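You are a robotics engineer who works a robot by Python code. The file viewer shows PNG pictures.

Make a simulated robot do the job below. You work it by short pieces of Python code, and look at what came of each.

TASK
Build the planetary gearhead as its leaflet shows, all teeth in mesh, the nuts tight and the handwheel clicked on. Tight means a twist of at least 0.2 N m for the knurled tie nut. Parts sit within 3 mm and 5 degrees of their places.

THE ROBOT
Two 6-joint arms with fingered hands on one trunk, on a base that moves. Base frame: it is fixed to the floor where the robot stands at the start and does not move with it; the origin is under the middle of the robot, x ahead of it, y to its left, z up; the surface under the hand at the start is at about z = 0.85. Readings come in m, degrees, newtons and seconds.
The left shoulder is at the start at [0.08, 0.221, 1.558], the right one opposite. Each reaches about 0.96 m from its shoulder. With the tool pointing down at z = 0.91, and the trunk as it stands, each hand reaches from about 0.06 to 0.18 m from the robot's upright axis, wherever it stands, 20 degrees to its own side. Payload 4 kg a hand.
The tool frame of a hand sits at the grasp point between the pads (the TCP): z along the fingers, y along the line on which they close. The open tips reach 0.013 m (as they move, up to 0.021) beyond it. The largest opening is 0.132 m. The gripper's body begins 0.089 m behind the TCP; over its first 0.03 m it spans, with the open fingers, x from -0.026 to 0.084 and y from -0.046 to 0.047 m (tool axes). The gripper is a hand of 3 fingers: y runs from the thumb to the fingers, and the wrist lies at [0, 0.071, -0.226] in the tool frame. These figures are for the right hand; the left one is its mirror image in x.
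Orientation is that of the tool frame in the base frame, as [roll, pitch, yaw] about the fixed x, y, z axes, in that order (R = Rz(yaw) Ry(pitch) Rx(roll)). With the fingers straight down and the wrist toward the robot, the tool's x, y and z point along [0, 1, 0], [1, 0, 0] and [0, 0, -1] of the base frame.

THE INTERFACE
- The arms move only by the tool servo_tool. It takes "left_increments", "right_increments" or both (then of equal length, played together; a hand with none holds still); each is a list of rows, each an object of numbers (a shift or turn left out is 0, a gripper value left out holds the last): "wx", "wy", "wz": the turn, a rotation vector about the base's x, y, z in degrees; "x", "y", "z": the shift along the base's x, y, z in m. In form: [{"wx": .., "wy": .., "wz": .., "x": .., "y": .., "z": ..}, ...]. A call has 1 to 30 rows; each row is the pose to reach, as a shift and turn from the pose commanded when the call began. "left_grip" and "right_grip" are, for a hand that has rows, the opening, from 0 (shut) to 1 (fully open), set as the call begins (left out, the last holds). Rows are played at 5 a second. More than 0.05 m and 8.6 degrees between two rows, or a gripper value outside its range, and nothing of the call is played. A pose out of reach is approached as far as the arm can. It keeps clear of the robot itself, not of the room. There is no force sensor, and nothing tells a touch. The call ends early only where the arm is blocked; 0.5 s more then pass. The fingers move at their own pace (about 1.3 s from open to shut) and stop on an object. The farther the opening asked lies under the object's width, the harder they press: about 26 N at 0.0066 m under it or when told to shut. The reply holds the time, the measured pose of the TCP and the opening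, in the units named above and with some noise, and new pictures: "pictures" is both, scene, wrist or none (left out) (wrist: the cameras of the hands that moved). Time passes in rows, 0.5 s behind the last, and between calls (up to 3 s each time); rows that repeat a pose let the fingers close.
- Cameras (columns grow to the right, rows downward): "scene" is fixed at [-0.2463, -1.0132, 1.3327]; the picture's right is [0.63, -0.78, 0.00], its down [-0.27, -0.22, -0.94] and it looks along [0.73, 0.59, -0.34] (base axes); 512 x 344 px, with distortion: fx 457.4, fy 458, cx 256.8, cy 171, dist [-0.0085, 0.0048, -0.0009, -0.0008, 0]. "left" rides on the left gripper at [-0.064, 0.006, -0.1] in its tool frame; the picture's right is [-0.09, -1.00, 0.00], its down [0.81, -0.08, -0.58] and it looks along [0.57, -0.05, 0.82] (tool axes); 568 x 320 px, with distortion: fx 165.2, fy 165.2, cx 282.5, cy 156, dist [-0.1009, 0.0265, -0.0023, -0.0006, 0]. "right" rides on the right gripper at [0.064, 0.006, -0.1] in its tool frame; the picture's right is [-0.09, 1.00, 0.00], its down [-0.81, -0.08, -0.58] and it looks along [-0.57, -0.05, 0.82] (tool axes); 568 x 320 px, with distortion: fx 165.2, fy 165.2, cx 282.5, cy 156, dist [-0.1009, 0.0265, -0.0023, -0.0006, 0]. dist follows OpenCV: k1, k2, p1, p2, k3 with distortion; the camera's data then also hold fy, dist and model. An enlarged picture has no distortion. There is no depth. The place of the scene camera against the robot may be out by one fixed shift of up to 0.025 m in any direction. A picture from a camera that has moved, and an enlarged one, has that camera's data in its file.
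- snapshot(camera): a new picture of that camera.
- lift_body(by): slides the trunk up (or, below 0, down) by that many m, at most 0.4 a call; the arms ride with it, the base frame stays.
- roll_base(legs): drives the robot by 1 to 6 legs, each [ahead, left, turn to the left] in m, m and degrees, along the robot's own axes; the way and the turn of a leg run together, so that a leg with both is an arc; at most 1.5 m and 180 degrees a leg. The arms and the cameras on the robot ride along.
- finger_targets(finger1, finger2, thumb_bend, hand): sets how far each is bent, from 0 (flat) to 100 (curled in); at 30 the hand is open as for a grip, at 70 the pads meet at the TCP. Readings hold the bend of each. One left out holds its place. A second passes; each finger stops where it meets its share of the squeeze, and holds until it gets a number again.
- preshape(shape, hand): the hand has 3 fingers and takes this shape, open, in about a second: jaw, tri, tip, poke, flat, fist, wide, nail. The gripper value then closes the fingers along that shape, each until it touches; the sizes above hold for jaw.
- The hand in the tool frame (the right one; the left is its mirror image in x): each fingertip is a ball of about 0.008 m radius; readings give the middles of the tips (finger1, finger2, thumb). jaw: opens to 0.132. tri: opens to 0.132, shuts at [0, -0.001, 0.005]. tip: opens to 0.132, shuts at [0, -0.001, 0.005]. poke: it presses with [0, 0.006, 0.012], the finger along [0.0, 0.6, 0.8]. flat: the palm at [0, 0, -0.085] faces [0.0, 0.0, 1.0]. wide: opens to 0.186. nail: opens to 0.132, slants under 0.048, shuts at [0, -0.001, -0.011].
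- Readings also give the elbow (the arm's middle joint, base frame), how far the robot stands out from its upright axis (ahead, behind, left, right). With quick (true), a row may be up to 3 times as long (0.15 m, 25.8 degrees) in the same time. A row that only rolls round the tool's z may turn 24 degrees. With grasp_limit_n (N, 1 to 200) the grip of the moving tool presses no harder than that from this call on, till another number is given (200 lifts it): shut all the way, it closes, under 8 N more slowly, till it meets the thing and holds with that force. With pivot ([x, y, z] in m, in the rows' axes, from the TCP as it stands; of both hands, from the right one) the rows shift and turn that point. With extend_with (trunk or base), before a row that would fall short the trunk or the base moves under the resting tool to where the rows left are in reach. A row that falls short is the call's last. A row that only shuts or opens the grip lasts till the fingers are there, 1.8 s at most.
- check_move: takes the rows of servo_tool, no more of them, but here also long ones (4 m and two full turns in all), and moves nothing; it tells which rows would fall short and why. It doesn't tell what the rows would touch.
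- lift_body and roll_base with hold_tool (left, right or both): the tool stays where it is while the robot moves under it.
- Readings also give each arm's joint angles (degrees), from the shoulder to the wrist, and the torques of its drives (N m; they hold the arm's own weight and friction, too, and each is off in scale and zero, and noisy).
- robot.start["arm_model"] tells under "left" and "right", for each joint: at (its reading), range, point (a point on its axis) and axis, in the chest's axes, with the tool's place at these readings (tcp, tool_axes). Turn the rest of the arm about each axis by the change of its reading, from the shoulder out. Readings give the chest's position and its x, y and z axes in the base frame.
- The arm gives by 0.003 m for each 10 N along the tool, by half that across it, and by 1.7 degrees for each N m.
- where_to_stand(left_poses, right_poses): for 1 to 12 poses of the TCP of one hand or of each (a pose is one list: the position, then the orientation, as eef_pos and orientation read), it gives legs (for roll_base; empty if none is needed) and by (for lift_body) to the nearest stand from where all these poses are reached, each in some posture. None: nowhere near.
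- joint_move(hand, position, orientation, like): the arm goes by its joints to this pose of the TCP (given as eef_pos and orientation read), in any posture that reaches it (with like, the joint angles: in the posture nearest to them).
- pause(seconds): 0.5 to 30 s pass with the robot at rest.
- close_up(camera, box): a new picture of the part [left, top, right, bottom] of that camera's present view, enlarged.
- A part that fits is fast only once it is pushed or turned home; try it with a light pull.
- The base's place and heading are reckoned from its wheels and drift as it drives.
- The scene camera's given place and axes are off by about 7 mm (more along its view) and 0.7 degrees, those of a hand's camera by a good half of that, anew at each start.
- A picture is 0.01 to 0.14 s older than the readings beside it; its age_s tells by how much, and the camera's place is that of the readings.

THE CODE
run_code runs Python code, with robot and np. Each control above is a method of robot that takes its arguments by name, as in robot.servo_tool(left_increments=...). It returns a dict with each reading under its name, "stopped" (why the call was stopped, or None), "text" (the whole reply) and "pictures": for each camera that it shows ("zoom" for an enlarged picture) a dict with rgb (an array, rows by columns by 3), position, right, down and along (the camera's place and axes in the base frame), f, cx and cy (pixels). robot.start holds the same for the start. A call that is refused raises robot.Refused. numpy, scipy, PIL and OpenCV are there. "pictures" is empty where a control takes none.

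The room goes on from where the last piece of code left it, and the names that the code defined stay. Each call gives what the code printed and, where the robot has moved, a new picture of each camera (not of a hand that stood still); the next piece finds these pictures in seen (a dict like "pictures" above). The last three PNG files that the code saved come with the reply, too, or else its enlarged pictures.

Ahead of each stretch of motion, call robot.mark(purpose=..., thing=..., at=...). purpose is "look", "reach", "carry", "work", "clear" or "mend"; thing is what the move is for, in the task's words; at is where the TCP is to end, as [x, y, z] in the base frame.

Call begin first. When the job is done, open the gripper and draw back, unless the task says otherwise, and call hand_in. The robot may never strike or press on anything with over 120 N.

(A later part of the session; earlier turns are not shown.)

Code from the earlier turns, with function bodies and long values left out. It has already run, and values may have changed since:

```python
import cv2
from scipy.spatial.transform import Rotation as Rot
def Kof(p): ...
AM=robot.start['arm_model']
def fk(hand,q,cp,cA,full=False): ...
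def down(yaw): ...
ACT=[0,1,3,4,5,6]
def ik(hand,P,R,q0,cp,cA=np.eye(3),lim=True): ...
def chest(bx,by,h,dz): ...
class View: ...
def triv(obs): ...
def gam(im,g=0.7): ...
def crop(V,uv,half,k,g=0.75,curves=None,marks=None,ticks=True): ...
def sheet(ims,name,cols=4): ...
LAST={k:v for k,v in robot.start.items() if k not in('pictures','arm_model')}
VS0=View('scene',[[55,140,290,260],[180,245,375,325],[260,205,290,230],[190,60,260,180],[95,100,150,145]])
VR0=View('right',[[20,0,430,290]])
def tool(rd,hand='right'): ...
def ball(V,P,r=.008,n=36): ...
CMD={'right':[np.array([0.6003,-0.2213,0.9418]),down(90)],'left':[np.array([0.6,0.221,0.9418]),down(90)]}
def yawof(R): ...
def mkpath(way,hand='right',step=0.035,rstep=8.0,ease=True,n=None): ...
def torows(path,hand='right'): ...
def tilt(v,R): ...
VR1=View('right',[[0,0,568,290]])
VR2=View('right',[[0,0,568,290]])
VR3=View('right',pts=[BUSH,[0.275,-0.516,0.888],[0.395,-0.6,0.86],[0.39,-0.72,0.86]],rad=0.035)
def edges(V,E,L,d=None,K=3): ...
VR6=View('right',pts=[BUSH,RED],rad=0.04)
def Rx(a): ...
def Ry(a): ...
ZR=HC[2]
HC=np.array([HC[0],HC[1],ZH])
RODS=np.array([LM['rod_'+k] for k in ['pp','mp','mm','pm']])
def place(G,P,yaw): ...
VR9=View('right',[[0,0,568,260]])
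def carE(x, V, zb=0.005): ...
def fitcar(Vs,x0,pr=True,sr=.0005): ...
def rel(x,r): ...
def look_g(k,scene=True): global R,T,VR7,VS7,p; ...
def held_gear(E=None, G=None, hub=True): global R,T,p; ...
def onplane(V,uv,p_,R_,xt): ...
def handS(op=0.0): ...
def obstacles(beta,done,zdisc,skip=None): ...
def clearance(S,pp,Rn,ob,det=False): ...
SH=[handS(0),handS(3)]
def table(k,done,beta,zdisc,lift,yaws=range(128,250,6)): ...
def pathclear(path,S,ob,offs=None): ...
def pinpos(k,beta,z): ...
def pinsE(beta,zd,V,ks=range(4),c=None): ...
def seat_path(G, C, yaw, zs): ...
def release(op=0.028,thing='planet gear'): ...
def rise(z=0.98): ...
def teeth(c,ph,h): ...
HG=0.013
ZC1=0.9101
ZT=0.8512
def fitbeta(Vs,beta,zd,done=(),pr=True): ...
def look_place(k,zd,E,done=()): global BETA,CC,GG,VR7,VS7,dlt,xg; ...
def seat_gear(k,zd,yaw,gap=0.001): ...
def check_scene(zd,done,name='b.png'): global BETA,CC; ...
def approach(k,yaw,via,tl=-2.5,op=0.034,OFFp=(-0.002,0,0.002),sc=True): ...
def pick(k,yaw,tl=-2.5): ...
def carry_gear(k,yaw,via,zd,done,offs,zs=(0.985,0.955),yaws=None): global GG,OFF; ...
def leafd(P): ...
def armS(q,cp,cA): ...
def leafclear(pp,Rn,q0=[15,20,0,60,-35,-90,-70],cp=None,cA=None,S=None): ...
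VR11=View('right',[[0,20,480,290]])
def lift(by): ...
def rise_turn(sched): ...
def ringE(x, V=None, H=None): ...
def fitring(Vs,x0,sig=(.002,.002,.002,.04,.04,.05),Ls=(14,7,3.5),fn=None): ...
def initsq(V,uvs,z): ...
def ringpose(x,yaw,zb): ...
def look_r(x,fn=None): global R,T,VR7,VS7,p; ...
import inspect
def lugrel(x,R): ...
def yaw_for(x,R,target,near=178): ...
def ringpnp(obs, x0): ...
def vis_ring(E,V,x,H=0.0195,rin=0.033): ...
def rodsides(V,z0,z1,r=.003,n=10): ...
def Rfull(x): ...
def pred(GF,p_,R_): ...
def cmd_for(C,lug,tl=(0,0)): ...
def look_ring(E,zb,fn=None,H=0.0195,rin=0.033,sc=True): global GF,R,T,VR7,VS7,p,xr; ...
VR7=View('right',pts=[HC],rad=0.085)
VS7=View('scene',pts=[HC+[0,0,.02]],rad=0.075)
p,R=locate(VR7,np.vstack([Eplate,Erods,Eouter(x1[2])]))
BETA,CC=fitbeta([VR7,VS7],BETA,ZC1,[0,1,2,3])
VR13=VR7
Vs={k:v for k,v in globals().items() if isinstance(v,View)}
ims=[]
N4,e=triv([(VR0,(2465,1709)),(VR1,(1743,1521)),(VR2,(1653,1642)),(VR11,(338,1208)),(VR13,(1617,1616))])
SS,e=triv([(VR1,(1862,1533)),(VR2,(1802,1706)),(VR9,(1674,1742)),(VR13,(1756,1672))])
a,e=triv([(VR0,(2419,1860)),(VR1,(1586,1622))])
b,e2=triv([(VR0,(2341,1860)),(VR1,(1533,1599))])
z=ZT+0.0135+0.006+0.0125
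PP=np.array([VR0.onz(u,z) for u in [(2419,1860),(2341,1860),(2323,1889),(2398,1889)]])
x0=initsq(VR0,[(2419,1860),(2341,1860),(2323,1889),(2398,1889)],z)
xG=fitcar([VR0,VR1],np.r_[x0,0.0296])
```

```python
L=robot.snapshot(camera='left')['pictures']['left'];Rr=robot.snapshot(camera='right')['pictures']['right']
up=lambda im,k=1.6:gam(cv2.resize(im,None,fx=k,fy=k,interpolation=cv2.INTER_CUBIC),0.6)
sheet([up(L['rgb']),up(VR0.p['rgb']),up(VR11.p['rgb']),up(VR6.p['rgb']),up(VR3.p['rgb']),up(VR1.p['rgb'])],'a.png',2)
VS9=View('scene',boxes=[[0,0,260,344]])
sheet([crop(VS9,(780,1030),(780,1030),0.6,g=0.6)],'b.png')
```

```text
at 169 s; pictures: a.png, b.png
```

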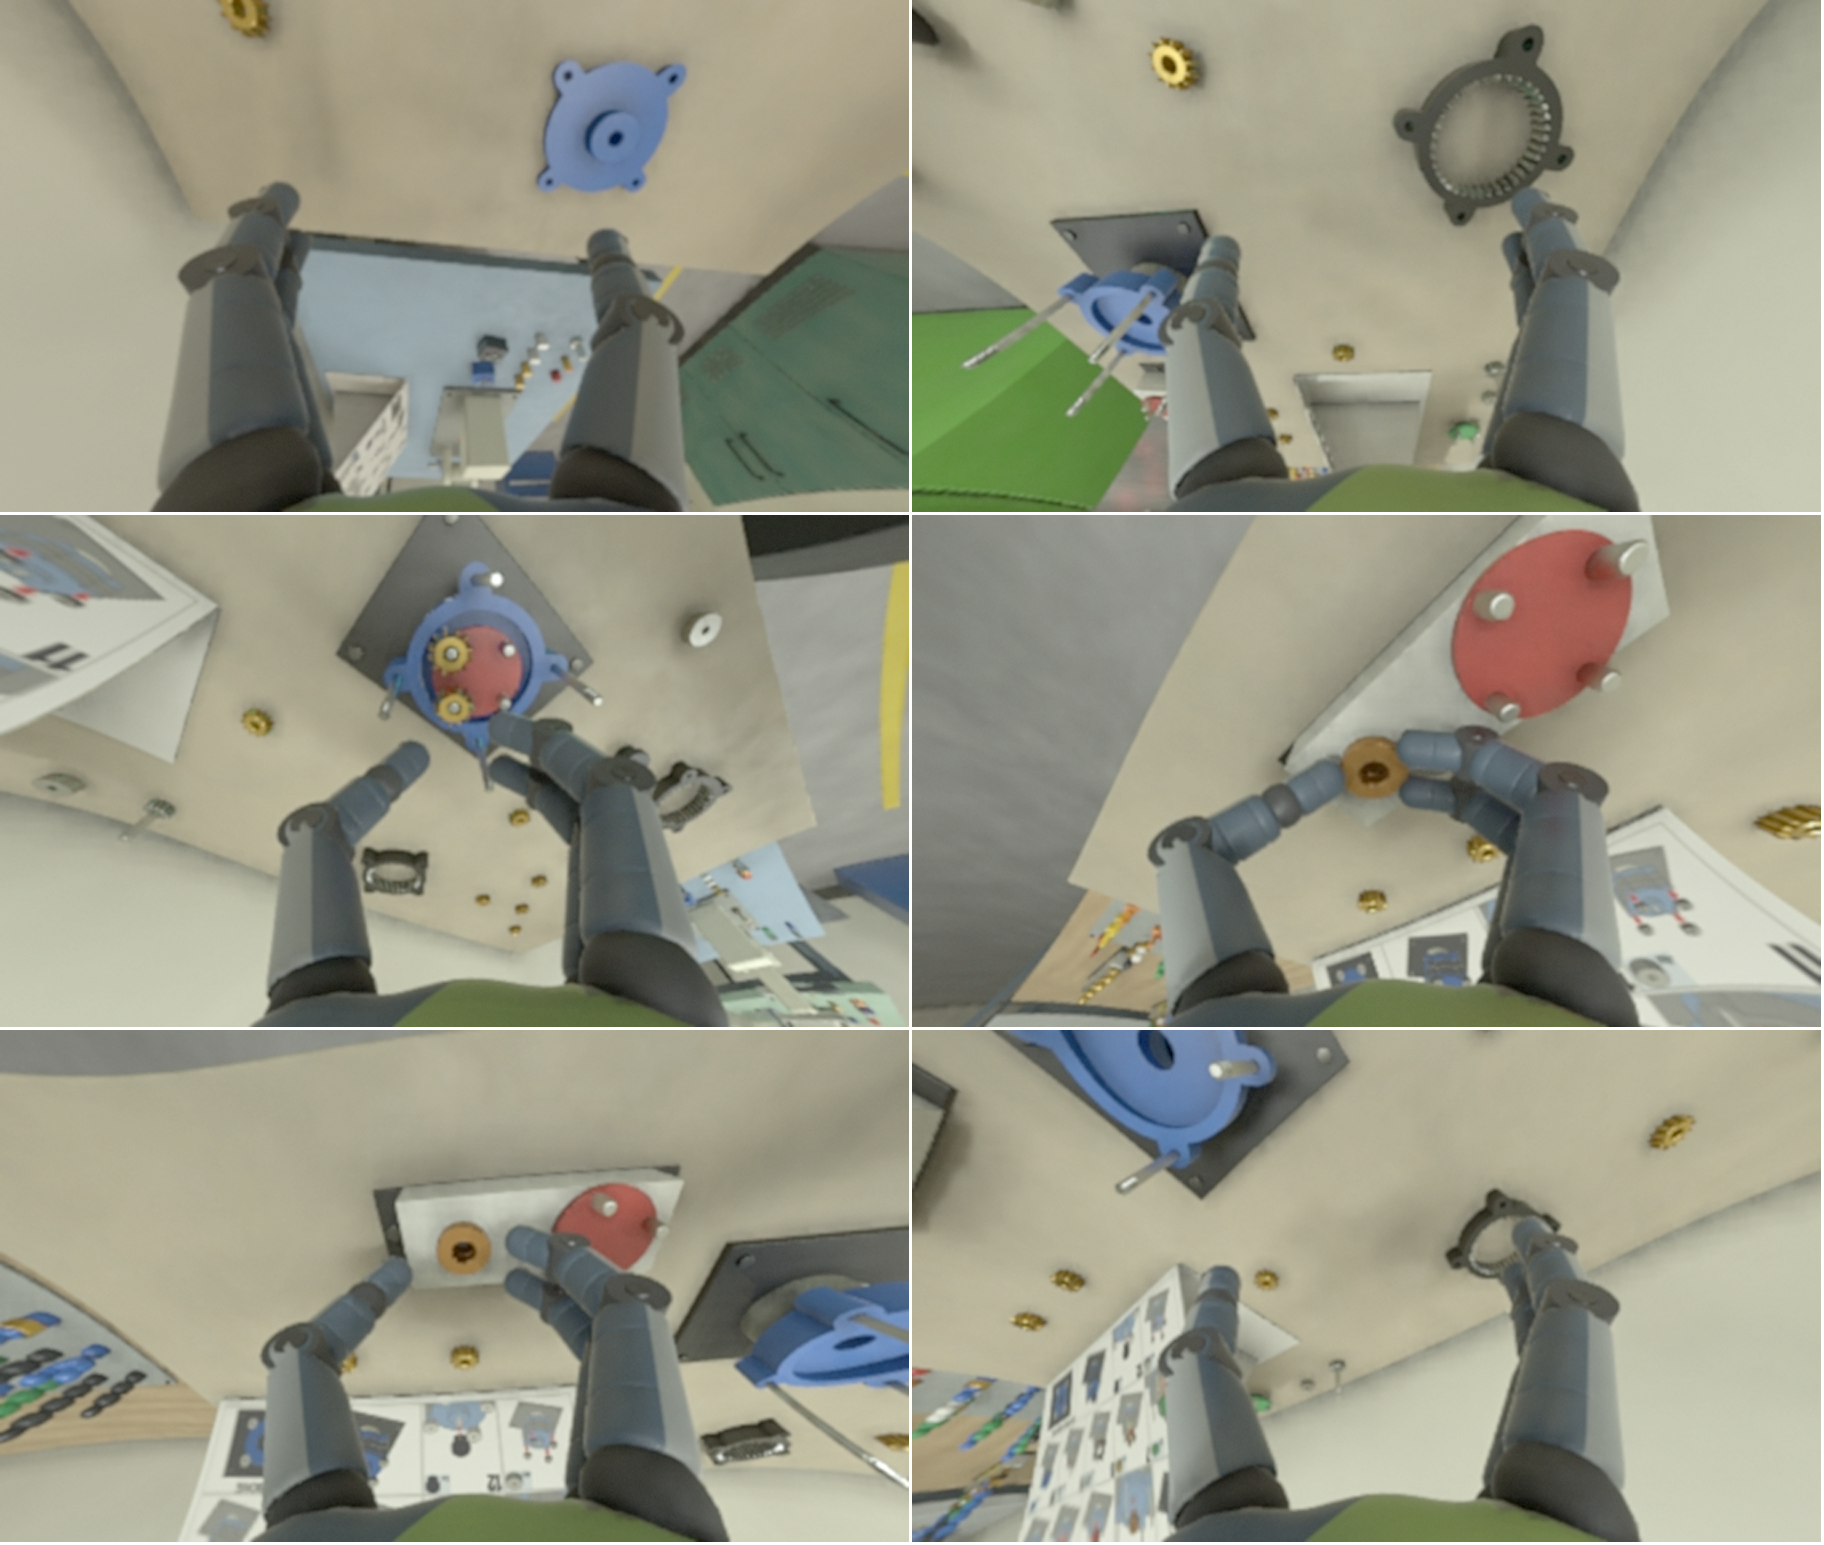

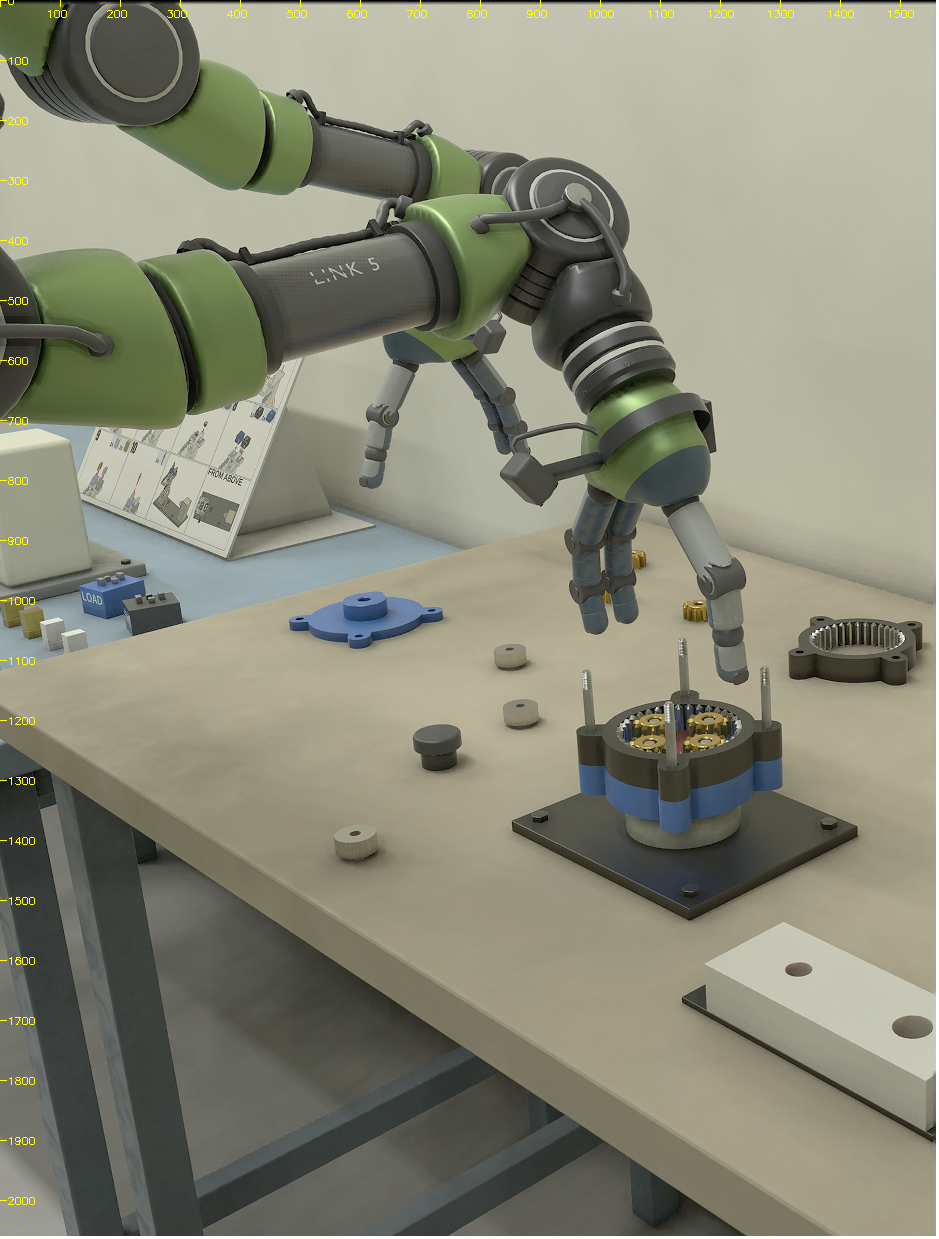

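```python
q=LAST['right_joint angles'];P,Rw,pt=fk('right',q,LAST['chest position'],LAST['chest axes'],True);print(P,p,np.array(pt).round(3))
sh=p-P;pt=[a+sh for a in pt]
def circ(V,c,r): return ball(V,c,r,40)
u=(pt[5]-pt[4])/np.linalg.norm(pt[5]-pt[4]);a7=(pt[6]-pt[5])/np.linalg.norm(pt[6]-pt[5])
cs=[circ(VS9,pt[5]-u*d,r) for d,r in [(0,.04),(.065,.04),(.11,.031),(.16,.031),(.21,.046),(.26,.052)]]+[circ(VS9,pt[5]+a7*d,r) for d,r in [(.045,.04),(.09,.035),(.135,.045)]]+[circ(VS9,p+R@[.068,.006,-.104],.017)]
sheet([crop(VS9,(680,620),(680,480),1.1,g=0.6,curves=cs)],'a.png')
print('front edge',[VS9.onz(u,ZT).round(3) for u in [(0,1180),(600,1555),(1400,2058)]])
print('left edge',[VS9.onz(u,ZT).round(3) for u in [(0,1125),(480,1000),(940,880)]])
def rawray(V,uv):
    n=cv2.undistortPointsIter(np.array([[uv]],float),Kof(V.p),np.array(V.p['dist'],float),None,None,(3,100,1e-9))[0,0];R_,t_=V.pose();v=R_@np.r_[n,1];return t_,v/np.linalg.norm(v)
def rawz(V,uv,z): t_,v=rawray(V,uv);return (t_+v*(z-t_[2])/v[2]).round(3)
for uv in [(757,578),(830,572),(905,562),(750,555),(905,530)]:
    u=(uv[0]/1.6,(uv[1]-515)/1.6);print(u,[rawz(VR11,u,z) for z in (0.05,0.25,0.5,0.85)])
print('table right-front corner',rawz(VR6,((1069-912)/1.6,(880-515)/1.6),ZT),'left-front',rawz(VR11,(817/1.6,(824-515)/1.6),ZT))
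```

```text
[ 0.3747 -0.3161  0.9879] [ 0.3774 -0.3158  0.9865] [[ 0.079 -0.221  1.685]
 [ 0.079 -0.221  1.582]
 [ 0.051 -0.219  1.473]
 [ 0.022 -0.216  1.209]
 [ 0.135 -0.225  1.185]
 [ 0.365 -0.244  1.213]
 [ 0.364 -0.289  1.159]]
front edge [array([0.199, 0.233, 0.851]), array([ 0.184, -0.263,  0.851]), array([ 0.171, -0.637,  0.851])]
left edge [array([0.229, 0.303, 0.851]), array([0.471, 0.292, 0.851]), array([0.772, 0.28 , 0.851])]
(473.125, 39.375) [array([-0.407,  0.501,  0.05 ]), array([-0.259,  0.333,  0.25 ]), array([-0.073,  0.122,  0.5  ]), array([ 0.186, -0.173,  0.85 ])]
(518.75, 35.625) [array([-0.561,  0.687,  0.05 ]), array([-0.383,  0.482,  0.25 ]), array([-0.16 ,  0.227,  0.5  ]), array([ 0.152, -0.131,  0.85 ])]
(565.625, 29.375) [array([-0.689,  0.843,  0.05 ]), array([-0.486,  0.609,  0.25 ]), array([-0.232,  0.315,  0.5  ]), array([ 0.123, -0.096,  0.85 ])]
(468.75, 25.0) [array([-0.406,  0.404,  0.05 ]), array([-0.258,  0.254,  0.25 ]), array([-0.073,  0.067,  0.5  ]), array([ 0.187, -0.195,  0.85 ])]
(565.625, 9.375) [array([-0.682,  0.718,  0.05 ]), array([-0.481,  0.508,  0.25 ]), array([-0.229,  0.245,  0.5  ]), array([ 0.124, -0.124,  0.85 ])]
table right-front corner [ 0.161 -0.926  0.851] left-front [0.207 0.311 0.851]
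at 169 s; pictures: a.png
```

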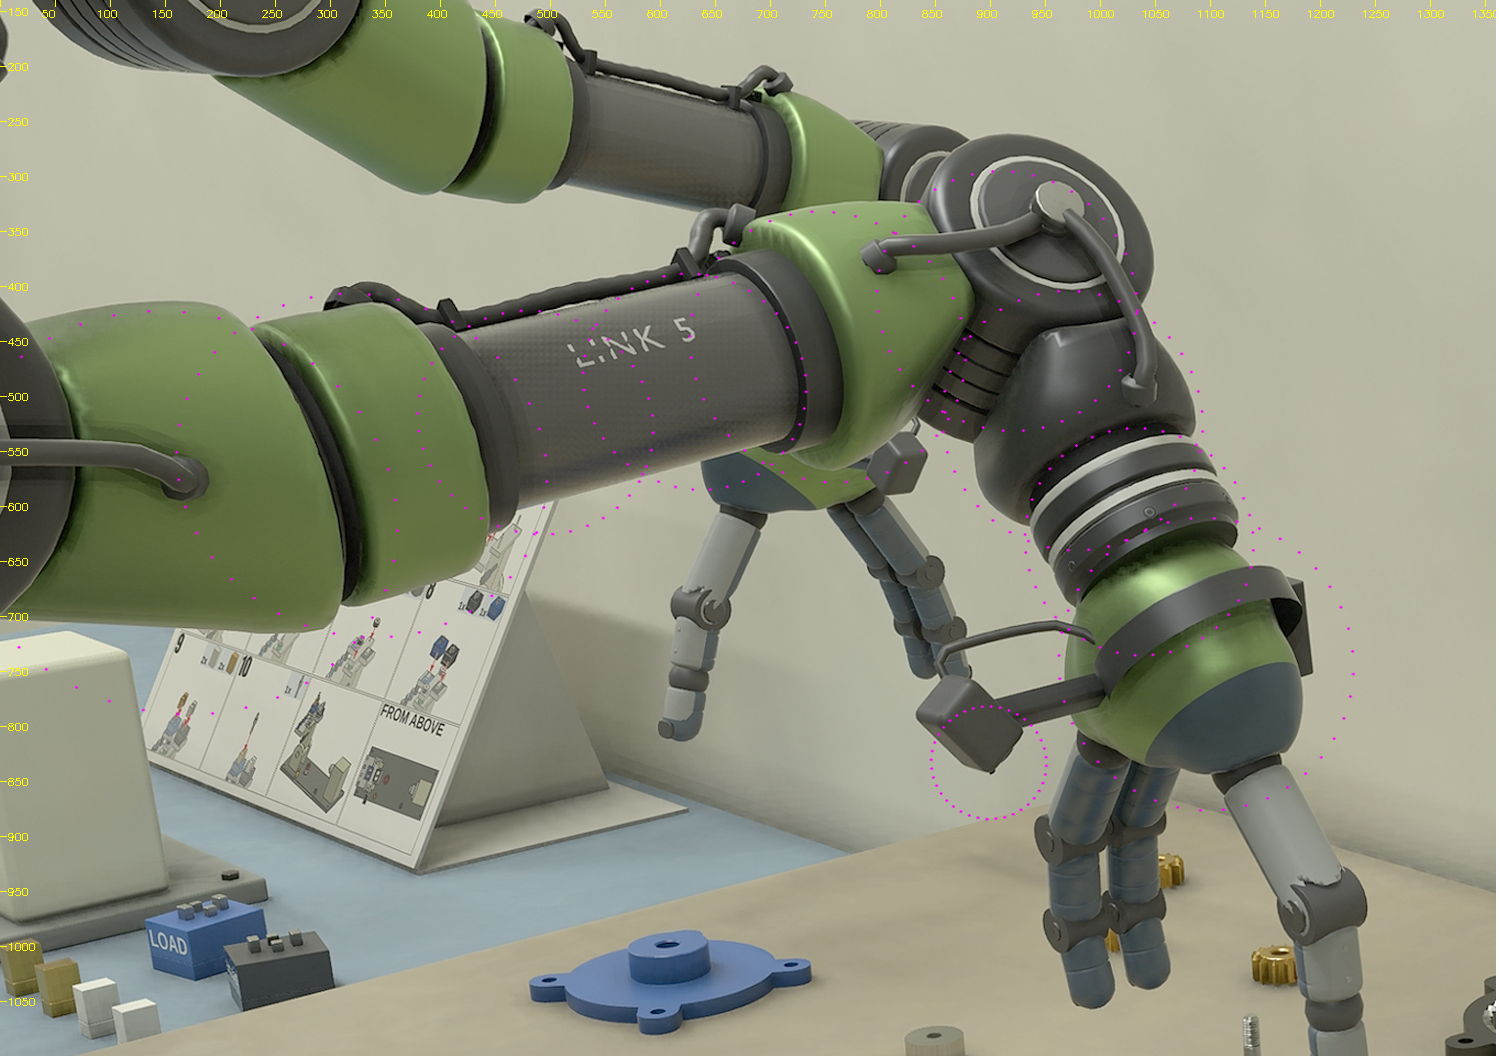

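```python
def armS(q,cp,cA):
    P,Rw,pt=fk('right',q,cp,cA,True);u=pt[5]-pt[4];u/=np.linalg.norm(u);a7=pt[6]-pt[5];a7/=np.linalg.norm(a7);a6=np.cross(u,a7);a6/=np.linalg.norm(a6)
    S=[[*(pt[5]-u*d),np.interp(d,[0,.04,.07,.095,.19,.21,.26,.34],[.038,.04,.04,.031,.031,.044,.052,.056])] for d in np.arange(0,.341,.01)]
    S+=[[*(pt[5]+a6*s),.036] for s in (-.02,.02)]+[[*(pt[5]+a7*d),r] for d,r in [(.02,.038),(.045,.038),(.07,.034),(.09,.033),(.11,.036),(.13,.04)]]+[[*(P+Rw@[.072,.006,-.112]),.02]]
    return np.array(S)
def walld(P): P=np.atleast_2d(P);return 0.808+0.032*(P[:,1]+0.69)-P[:,0]
def clr(pp,Rn,cp,cA,q0,S):
    q,e=ik('right',pp,Rn,q0,cp,cA,lim=False);Sa=np.vstack([armS(q,cp,cA),np.c_[pp+S[:,:3]@Rn.T,S[:,3]]])
    return q,e,(leafd(Sa[:,:3])-Sa[:,3]).min(),(walld(Sa[:,:3])-Sa[:,3]).min()
RG=np.array(AM['right']['range'],float)
def margin(q): return min((np.array(q)-RG[:,0])[ACT].min(),(RG[:,1]-np.array(q))[ACT].min())
XG=np.array([0.7325,-0.692,0.871]);Sg=handS(28)
import time;t0=time.time();res=[]
for h in (0,15,30,45,60):
  for bx in (0.05,0.09,0.13):
    for by in (-0.2,-0.3,-0.4,-0.5):
      best=None
      for dz in (0.025,0,-0.03,-0.07):
        cp,cA=chest(bx,by,h,dz);shd=cp+cA.T@[0.0744,-0.2208,0]
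        for yw_ in (155,170,185):
          for ln in (0,5):
            Rn=tilt([0,ln,0],down(yw_));pp=XG+[0,0,-.001];wr=pp+Rn@[0,.0706,-.2256];D=np.linalg.norm(wr-shd)
            if D>0.716 or D<0.66: continue
            az=np.degrees(np.arctan2(*(wr-shd)[1::-1]))
            q,e,cl,cw=clr(pp,Rn,cp,cA,[h-az,45,0,30,-40,-70,-70],Sg)
            if e>0.05 or margin(q)<3: continue
            s=min(cl,cw)
            if best is None or s>best[0]: best=(s,dz,yw_,ln,cl,cw,q)
      if best:
        cp,cA=chest(bx,by,h,best[1]);qa,e=ik('right',np.r_[HC[:2],0.99],down(178),[h,-10,0,110,-40,-95,-90],cp,cA,lim=False)
        print(h,bx,by,'dz',best[1],'yaw',best[2],'lean',best[3],'leaf %.0f wall %.0f'%(best[4]*1e3,best[5]*1e3),best[6][ACT].round(0),'| place',qa[ACT].round(0),round(e,2))
print(time.time()-t0)
```

```text
0 0.05 -0.4 dz -0.07 yaw 185 lean 0 leaf -17 wall 34 [  0.  43.  28. -42. -72. -81.] | place [ -56.   13.   97.  -33. -141.  -52.] 0.0
0 0.09 -0.2 dz -0.07 yaw 185 lean 0 leaf -20 wall 34 [ 20.  41.  32. -42. -61. -98.] | place [ -40.  -14.  127.  -42. -134.  -73.] 0.0
0 0.09 -0.3 dz -0.03 yaw 185 lean 0 leaf -12 wall 34 [ 10.  38.  30. -44. -64. -87.] | place [ -52.   -4.  111.  -33. -136.  -54.] 0.0
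0 0.09 -0.4 dz -0.07 yaw 170 lean 5 leaf -7 wall 5 [  0.  42.  29. -39. -86. -74.] | place [ -60.   10.  102.  -30. -144.  -47.] 0.0
0 0.09 -0.5 dz -0.03 yaw 185 lean 0 leaf -11 wall 34 [-10.  38.  30. -41. -77. -72.] | place [ -66.   23.   77.  -20. -135.  -32.] 0.0
0 0.13 -0.2 dz -0.07 yaw 155 lean 0 leaf -9 wall 10 [ 21.  40.  33. -41. -80. -76.] | place [ -45.  -19.  131.  -39. -137.  -66.] 0.0
0 0.13 -0.3 dz 0 yaw 185 lean 5 leaf 6 wall 23 [ 11.  37.  26. -45. -64. -87.] | place [ -58.   -8.  110.  -27. -134.  -43.] 0.0
0 0.13 -0.4 dz 0 yaw 185 lean 5 leaf -2 wall 22 [  0.  33.  33. -42. -73. -82.] | place [ -65.    5.   95.  -21. -136.  -33.] 0.0
0 0.13 -0.5 dz 0 yaw 185 lean 5 leaf 6 wall 19 [-11.  37.  26. -40. -77. -72.] | place [ -70.   20.   76.  -16. -133.  -25.] 0.0
15 0.05 -0.2 dz -0.07 yaw 185 lean 0 leaf -21 wall 34 [  38.   40.   34.  -41.  -60. -101.] | place [ -22.  -19.  130.  -42. -131.  -75.] 0.0
15 0.05 -0.3 dz -0.07 yaw 170 lean 5 leaf -7 wall 8 [ 28.  42.  29. -42. -78. -83.] | place [ -36.   -7.  121.  -38. -141.  -61.] 0.0
15 0.05 -0.4 dz 0 yaw 185 lean 0 leaf -6 wall 34 [ 18.  35.  29. -44. -66. -79.] | place [ -45.    3.   98.  -25. -135.  -40.] 0.0
15 0.05 -0.5 dz -0.03 yaw 185 lean 5 leaf -4 wall 21 [  8.  38.  29. -40. -78. -77.] | place [ -51.   17.   84.  -21. -138.  -33.] 0.0
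15 0.09 -0.2 dz -0.03 yaw 185 lean 5 leaf 3 wall 23 [ 39.  40.  26. -45. -58. -99.] | place [ -28.  -25.  128.  -35. -128.  -61.] 0.0
15 0.09 -0.3 dz 0 yaw 185 lean 5 leaf 0 wall 23 [ 29.  33.  33. -44. -64. -91.] | place [ -42.  -13.  114.  -27. -134.  -44.] 0.0
15 0.09 -0.4 dz 0.025 yaw 185 lean 5 leaf 10 wall 22 [ 18.  34.  27. -44. -67. -80.] | place [ -50.    0.   97.  -20. -133.  -32.] 0.0
15 0.09 -0.5 dz 0 yaw 155 lean 0 leaf 10 wall 5 [  8.  35.  29. -33. -89. -50.] | place [ -55.   15.   83.  -16. -135.  -25.] 0.0
15 0.13 -0.2 dz 0 yaw 185 lean 5 leaf 1 wall 23 [  41.   32.   35.  -44.  -57. -101.] | place [ -36.  -30.  126.  -29. -127.  -48.] 0.0
15 0.13 -0.3 dz 0.025 yaw 155 lean 0 leaf 15 wall 9 [ 30.  31.  32. -41. -76. -65.] | place [ -49.  -16.  113.  -20. -132.  -33.] 0.0
15 0.13 -0.4 dz 0.025 yaw 170 lean 5 leaf 5 wall 5 [ 18.  27.  39. -41. -80. -73.] | place [ -56.   -2.  100.  -15. -135.  -24.] 0.0
15 0.13 -0.5 dz 0.025 yaw 155 lean 0 leaf 6 wall 5 [  8.  27.  40. -33. -91. -51.] | place [ -60.   13.   82.  -11. -133.  -18.] 0.0
30 0.05 -0.2 dz -0.03 yaw 185 lean 0 leaf -8 wall 34 [  59.   38.   30.  -43.  -52. -101.] | place [  -5.  -30.  131.  -37. -122.  -68.] 0.0
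30 0.05 -0.3 dz 0 yaw 185 lean 5 leaf 6 wall 23 [ 48.  36.  28. -45. -59. -93.] | place [ -23.  -19.  119.  -29. -131.  -48.] 0.0
30 0.05 -0.4 dz 0.025 yaw 185 lean 5 leaf 10 wall 23 [ 38.  33.  28. -45. -64. -83.] | place [ -33.   -6.  103.  -21. -133.  -34.] 0.0
30 0.05 -0.5 dz 0.025 yaw 185 lean 5 leaf 6 wall 21 [ 27.  32.  31. -42. -72. -77.] | place [ -39.    8.   88.  -16. -133.  -26.] 0.0
30 0.09 -0.2 dz -0.03 yaw 155 lean 0 leaf 7 wall 9 [ 60.  38.  30. -43. -71. -79.] | place [ -13.  -36.  134.  -33. -124.  -58.] 0.0
30 0.09 -0.3 dz 0.025 yaw 155 lean 0 leaf 22 wall 10 [ 50.  34.  26. -43. -71. -66.] | place [ -31.  -23.  117.  -22. -130.  -36.] 0.0
30 0.09 -0.4 dz 0.025 yaw 170 lean 5 leaf 5 wall 6 [ 38.  26.  40. -42. -77. -76.] | place [ -40.   -8.  106.  -17. -135.  -26.] 0.0
30 0.09 -0.5 dz 0.025 yaw 170 lean 5 leaf 3 wall 4 [ 27.  25.  42. -39. -84. -69.] | place [ -44.    6.   90.  -12. -135.  -19.] 0.0
30 0.13 -0.2 dz 0.025 yaw 185 lean 5 leaf 11 wall 23 [  62.   30.   33.  -46.  -51. -103.] | place [ -25.  -40.  127.  -24. -120.  -39.] 0.0
30 0.13 -0.3 dz 0.025 yaw 170 lean 5 leaf 2 wall 8 [ 51.  23.  46. -44. -71. -87.] | place [ -40.  -25.  119.  -15. -132.  -24.] 0.0
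30 0.13 -0.4 dz 0.025 yaw 170 lean 5 leaf -8 wall 8 [ 39.  17.  54. -42. -80. -80.] | place [ -46.  -10.  108.  -11. -136.  -17.] 0.0
30 0.13 -0.5 dz 0.025 yaw 170 lean 5 leaf -9 wall 5 [ 26.  16.  56. -38. -89. -71.] | place [ -50.    5.   92.   -8. -136.  -12.] 0.0
45 0.05 -0.2 dz -0.07 yaw 155 lean 0 leaf 4 wall 8 [ 79.  44.  26. -43. -70. -83.] | place [  21.  -39.  142.  -40. -117.  -78.] 0.0
45 0.05 -0.3 dz 0 yaw 185 lean 5 leaf -0 wall 23 [  70.   32.   36.  -44.  -58. -101.] | place [  -7.  -29.  126.  -28. -127.  -48.] 0.0
45 0.05 -0.4 dz 0.025 yaw 155 lean 0 leaf 15 wall 9 [ 60.  31.  32. -41. -76. -65.] | place [ -19.  -15.  112.  -20. -133.  -33.] 0.0
45 0.05 -0.5 dz 0.025 yaw 155 lean 0 leaf 5 wall 7 [ 48.  26.  40. -37. -85. -59.] | place [ -26.   -1.   98.  -15. -135.  -24.] 0.0
45 0.09 -0.2 dz -0.03 yaw 155 lean 0 leaf 11 wall 8 [ 81.  38.  30. -44. -67. -83.] | place [  11.  -46.  138.  -35. -114.  -62.] 0.0
45 0.09 -0.3 dz 0.025 yaw 155 lean 0 leaf 17 wall 10 [ 72.  30.  33. -44. -69. -74.] | place [ -17.  -32.  123.  -20. -126.  -33.] 0.0
45 0.09 -0.4 dz 0.025 yaw 170 lean 5 leaf -2 wall 8 [ 60.  21.  49. -43. -75. -83.] | place [ -27.  -18.  114.  -14. -134.  -22.] 0.0
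45 0.09 -0.5 dz 0.025 yaw 170 lean 5 leaf -8 wall 6 [ 48.  17.  54. -40. -84. -76.] | place [ -32.   -3.  100.  -10. -137.  -16.] 0.0
45 0.13 -0.2 dz 0.025 yaw 185 lean 5 leaf 18 wall 23 [  84.   32.   31.  -45.  -46. -108.] | place [  -8.  -50.  130.  -24. -112.  -38.] 0.0
45 0.13 -0.3 dz 0.025 yaw 155 lean 0 leaf 2 wall 9 [ 74.  21.  49. -42. -73. -80.] | place [ -30.  -35.  124.  -11. -129.  -17.] 0.0
45 0.13 -0.4 dz 0.025 yaw 155 lean 5 leaf -2 wall -10 [ 62.  17.  55. -41. -85. -74.] | place [ -36.  -19.  115.   -7. -136.  -10.] 0.0
60 0.05 -0.2 dz -0.07 yaw 185 lean 0 leaf -17 wall 34 [ 101.   39.   36.  -36.  -50. -118.] | place [ 62. -45. 144. -40. -97. -96.] 0.0
60 0.05 -0.3 dz 0 yaw 185 lean 5 leaf 10 wall 23 [  91.   36.   28.  -45.  -51. -103.] | place [  17.  -38.  130.  -31. -119.  -54.] 0.0
60 0.05 -0.4 dz 0.025 yaw 155 lean 0 leaf 17 wall 10 [ 81.  32.  31. -43. -72. -69.] | place [  -2.  -25.  119.  -21. -129.  -34.] 0.0
60 0.05 -0.5 dz 0.025 yaw 170 lean 5 leaf 1 wall 7 [ 70.  24.  44. -42. -77. -78.] | place [ -11.  -11.  108.  -16. -135.  -25.] 0.0
60 0.09 -0.2 dz -0.07 yaw 155 lean 0 leaf -4 wall 5 [101.  39.  35. -42. -68. -92.] | place [ 64. -54. 146. -40. -91. -93.] 0.0
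60 0.09 -0.3 dz 0.025 yaw 185 lean 5 leaf 10 wall 23 [  94.   29.   36.  -45.  -50. -105.] | place [   4.  -42.  127.  -23. -119.  -37.] 0.0
60 0.09 -0.4 dz 0.025 yaw 155 lean 0 leaf 1 wall 10 [ 83.  21.  49. -42. -76. -75.] | place [ -12.  -27.  120.  -14. -131.  -21.] 0.0
60 0.09 -0.5 dz 0.025 yaw 155 lean 0 leaf -10 wall 10 [ 71.  15.  58. -39. -85. -69.] | place [ -18.  -12.  109.   -9. -136.  -15.] 0.0
60 0.13 -0.2 dz -0.03 yaw 170 lean 5 leaf 4 wall 4 [ 104.   35.   36.  -44.  -57. -105.] | place [ 71. -60. 141. -41. -77. -91.] 0.0
60 0.13 -0.3 dz 0.025 yaw 155 lean 0 leaf 11 wall 8 [ 96.  25.  43. -44. -66. -83.] | place [ -16.  -45.  128.   -9. -123.  -14.] 0.0
60 0.13 -0.4 dz 0.025 yaw 170 lean 5 leaf -9 wall 8 [ 85.  14.  59. -43. -72. -93.] | place [ -23.  -29.  121.   -4. -133.   -6.] 0.0
17.546247959136963
at 169 s; pictures: none, as the robot has not moved
```

```python
for u in [(215,1375),(340,2058),(118,1310),(215,2058)]:
    o,v=VS9.ray(u);print(u,[(o+v*(x-o[0])/v[0]).round(3) for x in (0.215,0.24,0.27,0.3)])
def yawrange(P,cp,cA,h,mg=3):
    shd=cp+cA.T@[0.0744,-0.2208,0];az=np.degrees(np.arctan2(*(np.array(P)-shd)[1::-1]));ok=[];q=[h-az,0,0,100,-40,-90,-90];Q={}
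    for ys in (np.arange(180,300,10),np.arange(170,60,-10)):
        q=[h-az,0,0,100,-40,-90,-90]
        for y in ys+round(az/10)*10:
            q,e=ik('right',np.array(P),down(y),q,cp,cA,lim=False)
            if e<.05 and margin(q)>mg: ok.append(y);Q[y]=q
    return (min(ok),max(ok),Q) if ok else (0,0,Q)
for st in [(0,0,0),(0,-0.05,20),(-0.03,-0.03,35),(-0.05,-0.05,45),(0.0,-0.05,35),(-0.05,-0.05,30)]:
    for dz in (0.025,-0.1,-0.2):
        cp,cA=chest(*st,dz);shd=cp+cA.T@[0.0744,-0.2208,0];r=[yawrange(np.r_[HC[:2],z],cp,cA,st[2]) for z in (0.94,0.995)]
        print(st,dz,'shoulder',shd[:2].round(3),'yaws',r[0][:2],r[1][:2],'q@180',r[1][2].get(180,np.zeros(7))[ACT].round(0))
```

```text
(215, 1375) [array([0.215, 0.086, 0.795]), array([0.24 , 0.146, 0.766]), array([0.27 , 0.217, 0.731]), array([0.3  , 0.289, 0.696])]
(340, 2058) [array([0.215, 0.084, 0.436]), array([0.24 , 0.143, 0.388]), array([0.27 , 0.215, 0.33 ]), array([0.3  , 0.287, 0.272])]
(118, 1310) [array([0.215, 0.173, 0.799]), array([0.24 , 0.238, 0.77 ]), array([0.27 , 0.315, 0.736]), array([0.3  , 0.393, 0.701])]
(215, 2058) [array([0.215, 0.231, 0.357]), array([0.24 , 0.298, 0.305]), array([0.27 , 0.38 , 0.242]), array([0.3  , 0.461, 0.178])]
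(0, 0, 0) 0.025 shoulder [ 0.081 -0.221] yaws (np.int64(140), np.int64(240)) (np.int64(160), np.int64(240)) q@180 [  4. -12. 110. -40. -93. -99.]
(0, 0, 0) -0.1 shoulder [ 0.081 -0.221] yaws (np.int64(170), np.int64(240)) (np.int64(180), np.int64(240)) q@180 [   4.   -8.  128.  -43. -110. -113.]
(0, 0, 0) -0.2 shoulder [ 0.081 -0.221] yaws (np.int64(190), np.int64(240)) (np.int64(210), np.int64(210)) q@180 [0. 0. 0. 0. 0. 0.]
(0, -0.05, 20) 0.025 shoulder [ 0.151 -0.23 ] yaws (np.int64(140), np.int64(240)) (np.int64(150), np.int64(240)) q@180 [ 24. -23. 119. -40. -92. -96.]
(0, -0.05, 20) -0.1 shoulder [ 0.151 -0.23 ] yaws (np.int64(170), np.int64(240)) (np.int64(180), np.int64(240)) q@180 [  24.  -19.  137.  -43. -109. -111.]
(0, -0.05, 20) -0.2 shoulder [ 0.151 -0.23 ] yaws (0, 0) (0, 0) q@180 [0. 0. 0. 0. 0. 0.]
(-0.03, -0.03, 35) 0.025 shoulder [ 0.163 -0.165] yaws (np.int64(130), np.int64(220)) (np.int64(140), np.int64(220)) q@180 [  55.  -23.  119.  -38.  -82. -109.]
(-0.03, -0.03, 35) -0.1 shoulder [ 0.163 -0.165] yaws (np.int64(150), np.int64(220)) (np.int64(170), np.int64(220)) q@180 [  55.  -19.  137.  -38. -100. -123.]
(-0.03, -0.03, 35) -0.2 shoulder [ 0.163 -0.165] yaws (np.int64(180), np.int64(190)) (0, 0) q@180 [0. 0. 0. 0. 0. 0.]
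(-0.05, -0.05, 45) 0.025 shoulder [ 0.163 -0.149] yaws (np.int64(120), np.int64(220)) (np.int64(140), np.int64(220)) q@180 [  69.  -22.  118.  -37.  -80. -112.]
(-0.05, -0.05, 45) -0.1 shoulder [ 0.163 -0.149] yaws (np.int64(150), np.int64(220)) (np.int64(160), np.int64(220)) q@180 [  69.  -18.  136.  -37.  -98. -126.]
(-0.05, -0.05, 45) -0.2 shoulder [ 0.163 -0.149] yaws (np.int64(170), np.int64(190)) (0, 0) q@180 [0. 0. 0. 0. 0. 0.]
(0.0, -0.05, 35) 0.025 shoulder [ 0.193 -0.185] yaws (np.int64(130), np.int64(230)) (np.int64(140), np.int64(220)) q@180 [  53.  -28.  122.  -38.  -82. -106.]
(0.0, -0.05, 35) -0.1 shoulder [ 0.193 -0.185] yaws (np.int64(150), np.int64(220)) (np.int64(170), np.int64(200)) q@180 [  53.  -25.  141.  -39.  -99. -120.]
(0.0, -0.05, 35) -0.2 shoulder [ 0.193 -0.185] yaws (0, 0) (0, 0) q@180 [0. 0. 0. 0. 0. 0.]
(-0.05, -0.05, 30) 0.025 shoulder [ 0.13  -0.201] yaws (np.int64(140), np.int64(230)) (np.int64(150), np.int64(230)) q@180 [  40.  -19.  116.  -39.  -89. -102.]
(-0.05, -0.05, 30) -0.1 shoulder [ 0.13  -0.201] yaws (np.int64(160), np.int64(230)) (np.int64(180), np.int64(230)) q@180 [  40.  -15.  134.  -41. -106. -116.]
(-0.05, -0.05, 30) -0.2 shoulder [ 0.13  -0.201] yaws (np.int64(190), np.int64(210)) (0, 0) q@180 [0. 0. 0. 0. 0. 0.]
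at 169 s; pictures: none, as the robot has not moved
```

```python
for V,u in [(VR13,(1468,1565)),(VR1,(1490,1500)),(VR0,(2160,1960))]:
    o,v=V.ray(u);print((o+v*(-0.5804-o[1])/v[1]).round(3))
def gussd(P):
    P=np.atleast_2d(P);x=P[:,0]-0.032*(P[:,1]+0.58);a=np.array([0.651,0.854]);b=np.array([0.607,1.085]);d=b-a;t=np.clip(((np.c_[x,P[:,2]]-a)@d)/(d@d),0,1)
    w=np.c_[x,P[:,2]]-a-t[:,None]*d;s=np.linalg.norm(w,axis=1)*np.where((w[:,0]<0)&(t<1)&(x>0.5),0,1);return np.hypot(s,np.maximum(P[:,1]+0.58,0))
def clr(pp,Rn,cp,cA,q0,S):
    q,e=ik('right',pp,Rn,q0,cp,cA,lim=False);Sa=np.vstack([armS(q,cp,cA),np.c_[pp+S[:,:3]@Rn.T,S[:,3]]])
    return q,e,(np.minimum(leafd(Sa[:,:3]),gussd(Sa[:,:3]))-Sa[:,3]).min(),(walld(Sa[:,:3])-Sa[:,3]).min()
def basefor(sx,sy,h): return np.array([sx,sy])-Rot.from_euler('z',h,degrees=True).as_matrix()[:2,:2]@[0.0807,-0.2208]
pp=XG+[0,0,-0.003]
for sx in (0.27,0.30,0.33):
  for yw_ in (145,155,165,175):
    for lnx,lny in ((0,0),(0,4),(0,-4),(3,0),(-3,0)):
        Rn=down(yw_)@Rx(lnx)@Ry(lny);wr=pp+Rn@[0,.0706,-.2256];Dh=np.sqrt(0.717**2-(1.584-wr[2])**2);sy=wr[1]+np.sqrt(max(Dh**2-(wr[0]-sx)**2,0))
        b=basefor(sx,sy,35);cp,cA=chest(*b,35,0.025);q,e,cl,cw=clr(pp,Rn,cp,cA,[55,35,0,25,-40,-70,-70],Sg)
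        if cw>0.004 and cl>0.018: print(sx,yw_,lnx,lny,'base',b.round(3),'leaf %.0f wall %.0f'%(cl*1e3,cw*1e3),q[ACT].round(0),round(e,2))
```

```text
[ 0.642 -0.58   0.894]
[ 0.633 -0.58   0.897]
[ 0.629 -0.58   0.937]
0.27 145 0 -4 base [ 0.077 -0.309] leaf 22 wall 12 [ 55.  35.  24. -42. -73. -56.] 0.0
0.27 145 -3 0 base [ 0.077 -0.334] leaf 28 wall 5 [ 55.  36.  24. -37. -75. -60.] 0.0
0.27 155 0 0 base [ 0.077 -0.317] leaf 23 wall 10 [ 55.  35.  24. -43. -70. -66.] 0.0
0.27 155 -3 0 base [ 0.077 -0.306] leaf 22 wall 14 [ 57.  36.  24. -41. -68. -69.] 0.0
0.27 165 0 0 base [ 0.077 -0.283] leaf 18 wall 21 [ 58.  35.  24. -46. -62. -75.] 0.0
0.27 165 0 4 base [ 0.077 -0.329] leaf 24 wall 5 [ 53.  35.  24. -44. -68. -74.] 0.0
0.27 175 0 4 base [ 0.077 -0.292] leaf 19 wall 18 [ 57.  35.  24. -47. -59. -83.] 0.0
0.3 145 0 -4 base [ 0.107 -0.243] leaf 24 wall 12 [ 63.  35.  24. -44. -68. -61.] 0.0
0.3 145 -3 0 base [ 0.107 -0.265] leaf 28 wall 5 [ 63.  36.  24. -40. -70. -65.] 0.0
0.3 155 0 0 base [ 0.107 -0.249] leaf 24 wall 10 [ 63.  35.  24. -45. -65. -71.] 0.0
0.3 155 3 0 base [ 0.107 -0.256] leaf 26 wall 5 [ 61.  35.  24. -48. -67. -68.] 0.0
0.3 155 -3 0 base [ 0.107 -0.244] leaf 22 wall 14 [ 65.  36.  24. -42. -63. -74.] 0.0
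0.3 165 0 0 base [ 0.107 -0.224] leaf 19 wall 21 [ 66.  35.  24. -48. -57. -80.] 0.0
0.3 165 0 4 base [ 0.107 -0.257] leaf 27 wall 6 [ 62.  35.  24. -46. -63. -80.] 0.0
0.3 165 3 0 base [ 0.107 -0.225] leaf 20 wall 19 [ 64.  35.  24. -51. -59. -76.] 0.0
0.3 175 0 4 base [ 0.107 -0.23 ] leaf 23 wall 18 [ 65.  35.  24. -48. -55. -89.] 0.0
0.33 145 0 -4 base [ 0.137 -0.194] leaf 24 wall 12 [ 70.  35.  24. -46. -64. -66.] 0.0
0.33 145 -3 0 base [ 0.137 -0.215] leaf 28 wall 5 [ 69.  36.  24. -41. -67. -70.] 0.0
0.33 155 0 0 base [ 0.137 -0.199] leaf 24 wall 10 [ 69.  35.  24. -47. -61. -75.] 0.0
0.33 155 3 0 base [ 0.137 -0.203] leaf 26 wall 5 [ 68.  35.  24. -50. -63. -72.] 0.0
0.33 155 -3 0 base [ 0.137 -0.197] leaf 22 wall 14 [ 71.  36.  24. -43. -60. -78.] 0.0
0.33 165 0 0 base [ 0.137 -0.179] leaf 19 wall 21 [ 72.  35.  24. -48. -54. -84.] 0.0
0.33 165 0 4 base [ 0.137 -0.205] leaf 27 wall 6 [ 69.  35.  24. -48. -58. -84.] 0.0
0.33 165 3 0 base [ 0.137 -0.178] leaf 20 wall 19 [ 70.  35.  24. -52. -54. -80.] 0.0
0.33 175 0 4 base [ 0.137 -0.183] leaf 25 wall 18 [ 71.  35.  24. -49. -51. -93.] 0.0
at 169 s; pictures: none, as the robot has not moved
```

```python
import itertools
GG0=(np.array([0,0.0002,0.0]),np.array([0,0.044,-0.999]));ZC2=0.9301
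yws=np.arange(120,236,4)
def tab2(beta,zd,gap=0.002):
    out={}
    for k in range(4):
        pos=[place(GG0,pinpos(k,beta,zd+HG+gap),y) for y in yws]
        for n in range(4):
            for done in itertools.combinations([j for j in range(4) if j!=k],n):
                ob=obstacles(beta,done,zd,skip=k);c=np.array([min(clearance(SH[0],*P_,ob),clearance(SH[1],*P_,ob)) for P_ in pos]);out[k,done]=c
    return out
for beta in (0,-10,-20,-30,-45,20):
    tb=tab2(beta,ZC2)
    for lo,hi in ((128,226),(150,226)):
        m=(yws>=lo)&(yws<=hi);best=None
        for od in itertools.permutations(range(4)):
            cs=[tb[k,tuple(sorted(od[:i]))][m] for i,k in enumerate(od)];s=sorted(c.max() for c in cs)
            if best is None or s>best[0]: best=(s,od,[(int(yws[m][c.argmax()]),round(float(c.max()),1)) for c in cs])
        print(beta,(lo,hi),best[1:])
Sc=handS(18)
for y in range(160,200,4): print(y,[round(clearance(handS(o),np.r_[HC[:2],0.938],down(y),[(P[:2],.003,ZR) for P in RODS]),1) for o in (17,24)],end='; ')
```

```text
0 (128, 226) ((2, 3, 0, 1), [(132, 2.8), (136, 3.7), (224, 3.7), (180, 1.7)])
0 (150, 226) ((2, 3, 0, 1), [(196, 0.9), (152, -2.1), (224, 3.7), (180, 1.7)])
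-10 (128, 226) ((0, 3, 2, 1), [(160, 2.4), (216, 3.7), (128, 2.8), (168, 1.4)])
-10 (150, 226) ((2, 3, 0, 1), [(200, -0.1), (152, -3.1), (224, 0.4), (168, 1.4)])
-20 (128, 226) ((0, 3, 2, 1), [(152, 2.3), (204, 3.7), (128, -1.0), (160, 1.7)])
-20 (150, 226) ((0, 3, 2, 1), [(152, 2.3), (204, 3.7), (152, -1.8), (160, 1.7)])
-30 (128, 226) ((0, 3, 2, 1), [(132, 4.0), (196, 3.7), (152, 1.2), (160, -2.4)])
-30 (150, 226) ((0, 3, 2, 1), [(152, -0.2), (196, 3.7), (152, 1.2), (160, -2.4)])
-45 (128, 226) ((0, 3, 2, 1), [(180, 4.1), (180, 4.1), (136, 0.8), (132, 0.3)])
-45 (150, 226) ((0, 3, 1, 2), [(180, 4.1), (180, 4.1), (224, 0.8), (220, 0.2)])
20 (128, 226) ((2, 3, 0, 1), [(208, 2.2), (156, 3.7), (204, -0.8), (196, -0.2)])
20 (150, 226) ((2, 3, 0, 1), [(208, 2.2), (156, 3.7), (204, -0.8), (196, -0.2)])
160 [np.float64(0.9), np.float64(1.6)]; 164 [np.float64(4.4), np.float64(5.1)]; 168 [np.float64(7.9), np.float64(8.3)]; 172 [np.float64(11.1), np.float64(11.5)]; 176 [np.float64(14.1), np.float64(14.5)]; 180 [np.float64(13.9), np.float64(14.2)]; 184 [np.float64(10.9), np.float64(11.2)]; 188 [np.float64(7.6), np.float64(8.1)]; 192 [np.float64(4.1), np.float64(4.8)]; 196 [np.float64(0.7), np.float64(1.4)];
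at 169 s; pictures: none, as the robot has not moved
```

```python
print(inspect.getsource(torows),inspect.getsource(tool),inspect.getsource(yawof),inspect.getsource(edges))
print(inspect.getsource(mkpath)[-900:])
cp,cA=LAST['chest position'],LAST['chest axes']
for q in ([0,0,0,105,0,-108,0],[0,5,0,110,0,-108,0],[0,-10,0,115,0,-108,0]):
    P_,R_=fk('left',q,cp,cA);print(q,P_.round(3),Rot.from_matrix(R_).as_euler('xyz',degrees=True).round(1),R_[:,2].round(2))
print(CMD['left'])
for P_,y in [((0.45,-0.35,1.02),150),((0.47,-0.37,1.02),140),((0.47,-0.37,1.02),150)]:
    q,e=ik('right',np.array(P_),down(y),LAST['right_joint angles'],cp,cA,lim=False);print(P_,y,q.round(0),e)
print(BASE if 'BASE' in globals() else None)
```

```text
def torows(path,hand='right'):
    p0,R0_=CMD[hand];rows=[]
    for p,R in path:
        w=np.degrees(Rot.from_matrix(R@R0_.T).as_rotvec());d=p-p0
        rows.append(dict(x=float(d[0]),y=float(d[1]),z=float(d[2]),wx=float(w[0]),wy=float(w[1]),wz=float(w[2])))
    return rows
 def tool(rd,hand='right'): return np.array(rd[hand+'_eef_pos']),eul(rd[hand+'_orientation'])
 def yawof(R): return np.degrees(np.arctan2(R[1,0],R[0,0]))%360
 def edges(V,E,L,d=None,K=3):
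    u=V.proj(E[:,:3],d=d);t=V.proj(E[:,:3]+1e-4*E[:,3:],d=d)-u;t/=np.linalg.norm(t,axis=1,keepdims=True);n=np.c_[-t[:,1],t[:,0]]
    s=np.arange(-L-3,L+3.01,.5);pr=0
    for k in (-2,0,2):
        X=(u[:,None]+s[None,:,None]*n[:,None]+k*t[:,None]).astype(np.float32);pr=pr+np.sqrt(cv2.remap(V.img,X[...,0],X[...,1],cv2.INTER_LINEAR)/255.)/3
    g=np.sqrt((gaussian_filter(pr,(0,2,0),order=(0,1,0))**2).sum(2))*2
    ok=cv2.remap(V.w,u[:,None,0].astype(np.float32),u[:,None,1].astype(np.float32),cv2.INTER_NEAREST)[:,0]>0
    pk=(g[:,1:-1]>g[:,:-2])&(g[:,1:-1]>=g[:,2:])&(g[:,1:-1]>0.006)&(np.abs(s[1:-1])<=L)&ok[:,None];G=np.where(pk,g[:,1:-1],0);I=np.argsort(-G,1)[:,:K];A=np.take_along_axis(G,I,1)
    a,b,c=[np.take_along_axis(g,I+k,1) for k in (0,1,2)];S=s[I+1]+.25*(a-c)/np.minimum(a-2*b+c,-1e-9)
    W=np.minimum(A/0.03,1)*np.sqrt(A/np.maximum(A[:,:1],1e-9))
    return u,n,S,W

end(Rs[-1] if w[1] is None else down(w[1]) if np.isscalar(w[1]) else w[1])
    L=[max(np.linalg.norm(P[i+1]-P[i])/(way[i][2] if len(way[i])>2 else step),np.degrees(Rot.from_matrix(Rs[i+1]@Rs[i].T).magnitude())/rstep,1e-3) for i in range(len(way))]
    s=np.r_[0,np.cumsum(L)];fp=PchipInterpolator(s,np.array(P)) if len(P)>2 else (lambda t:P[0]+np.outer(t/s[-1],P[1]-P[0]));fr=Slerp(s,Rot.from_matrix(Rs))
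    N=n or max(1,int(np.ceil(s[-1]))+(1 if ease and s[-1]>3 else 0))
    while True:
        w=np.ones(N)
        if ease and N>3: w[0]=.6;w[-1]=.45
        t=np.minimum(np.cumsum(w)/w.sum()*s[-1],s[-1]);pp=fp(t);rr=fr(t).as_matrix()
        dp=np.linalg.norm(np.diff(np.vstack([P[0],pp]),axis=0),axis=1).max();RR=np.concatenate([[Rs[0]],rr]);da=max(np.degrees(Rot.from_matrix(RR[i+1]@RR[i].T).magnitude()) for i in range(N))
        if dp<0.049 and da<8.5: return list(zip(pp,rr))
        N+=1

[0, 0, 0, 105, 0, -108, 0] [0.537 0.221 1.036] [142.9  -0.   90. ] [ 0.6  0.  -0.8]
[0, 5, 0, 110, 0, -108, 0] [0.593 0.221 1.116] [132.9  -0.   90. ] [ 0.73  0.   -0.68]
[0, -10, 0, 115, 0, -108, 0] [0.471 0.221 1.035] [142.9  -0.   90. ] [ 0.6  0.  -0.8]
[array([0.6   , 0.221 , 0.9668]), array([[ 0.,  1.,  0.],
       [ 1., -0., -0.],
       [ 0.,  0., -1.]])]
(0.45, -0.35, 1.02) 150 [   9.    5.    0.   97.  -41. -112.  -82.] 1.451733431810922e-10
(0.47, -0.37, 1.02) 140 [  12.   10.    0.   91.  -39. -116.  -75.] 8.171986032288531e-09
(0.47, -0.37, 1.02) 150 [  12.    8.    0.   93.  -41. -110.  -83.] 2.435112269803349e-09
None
at 169 s; pictures: none, as the robot has not moved
```

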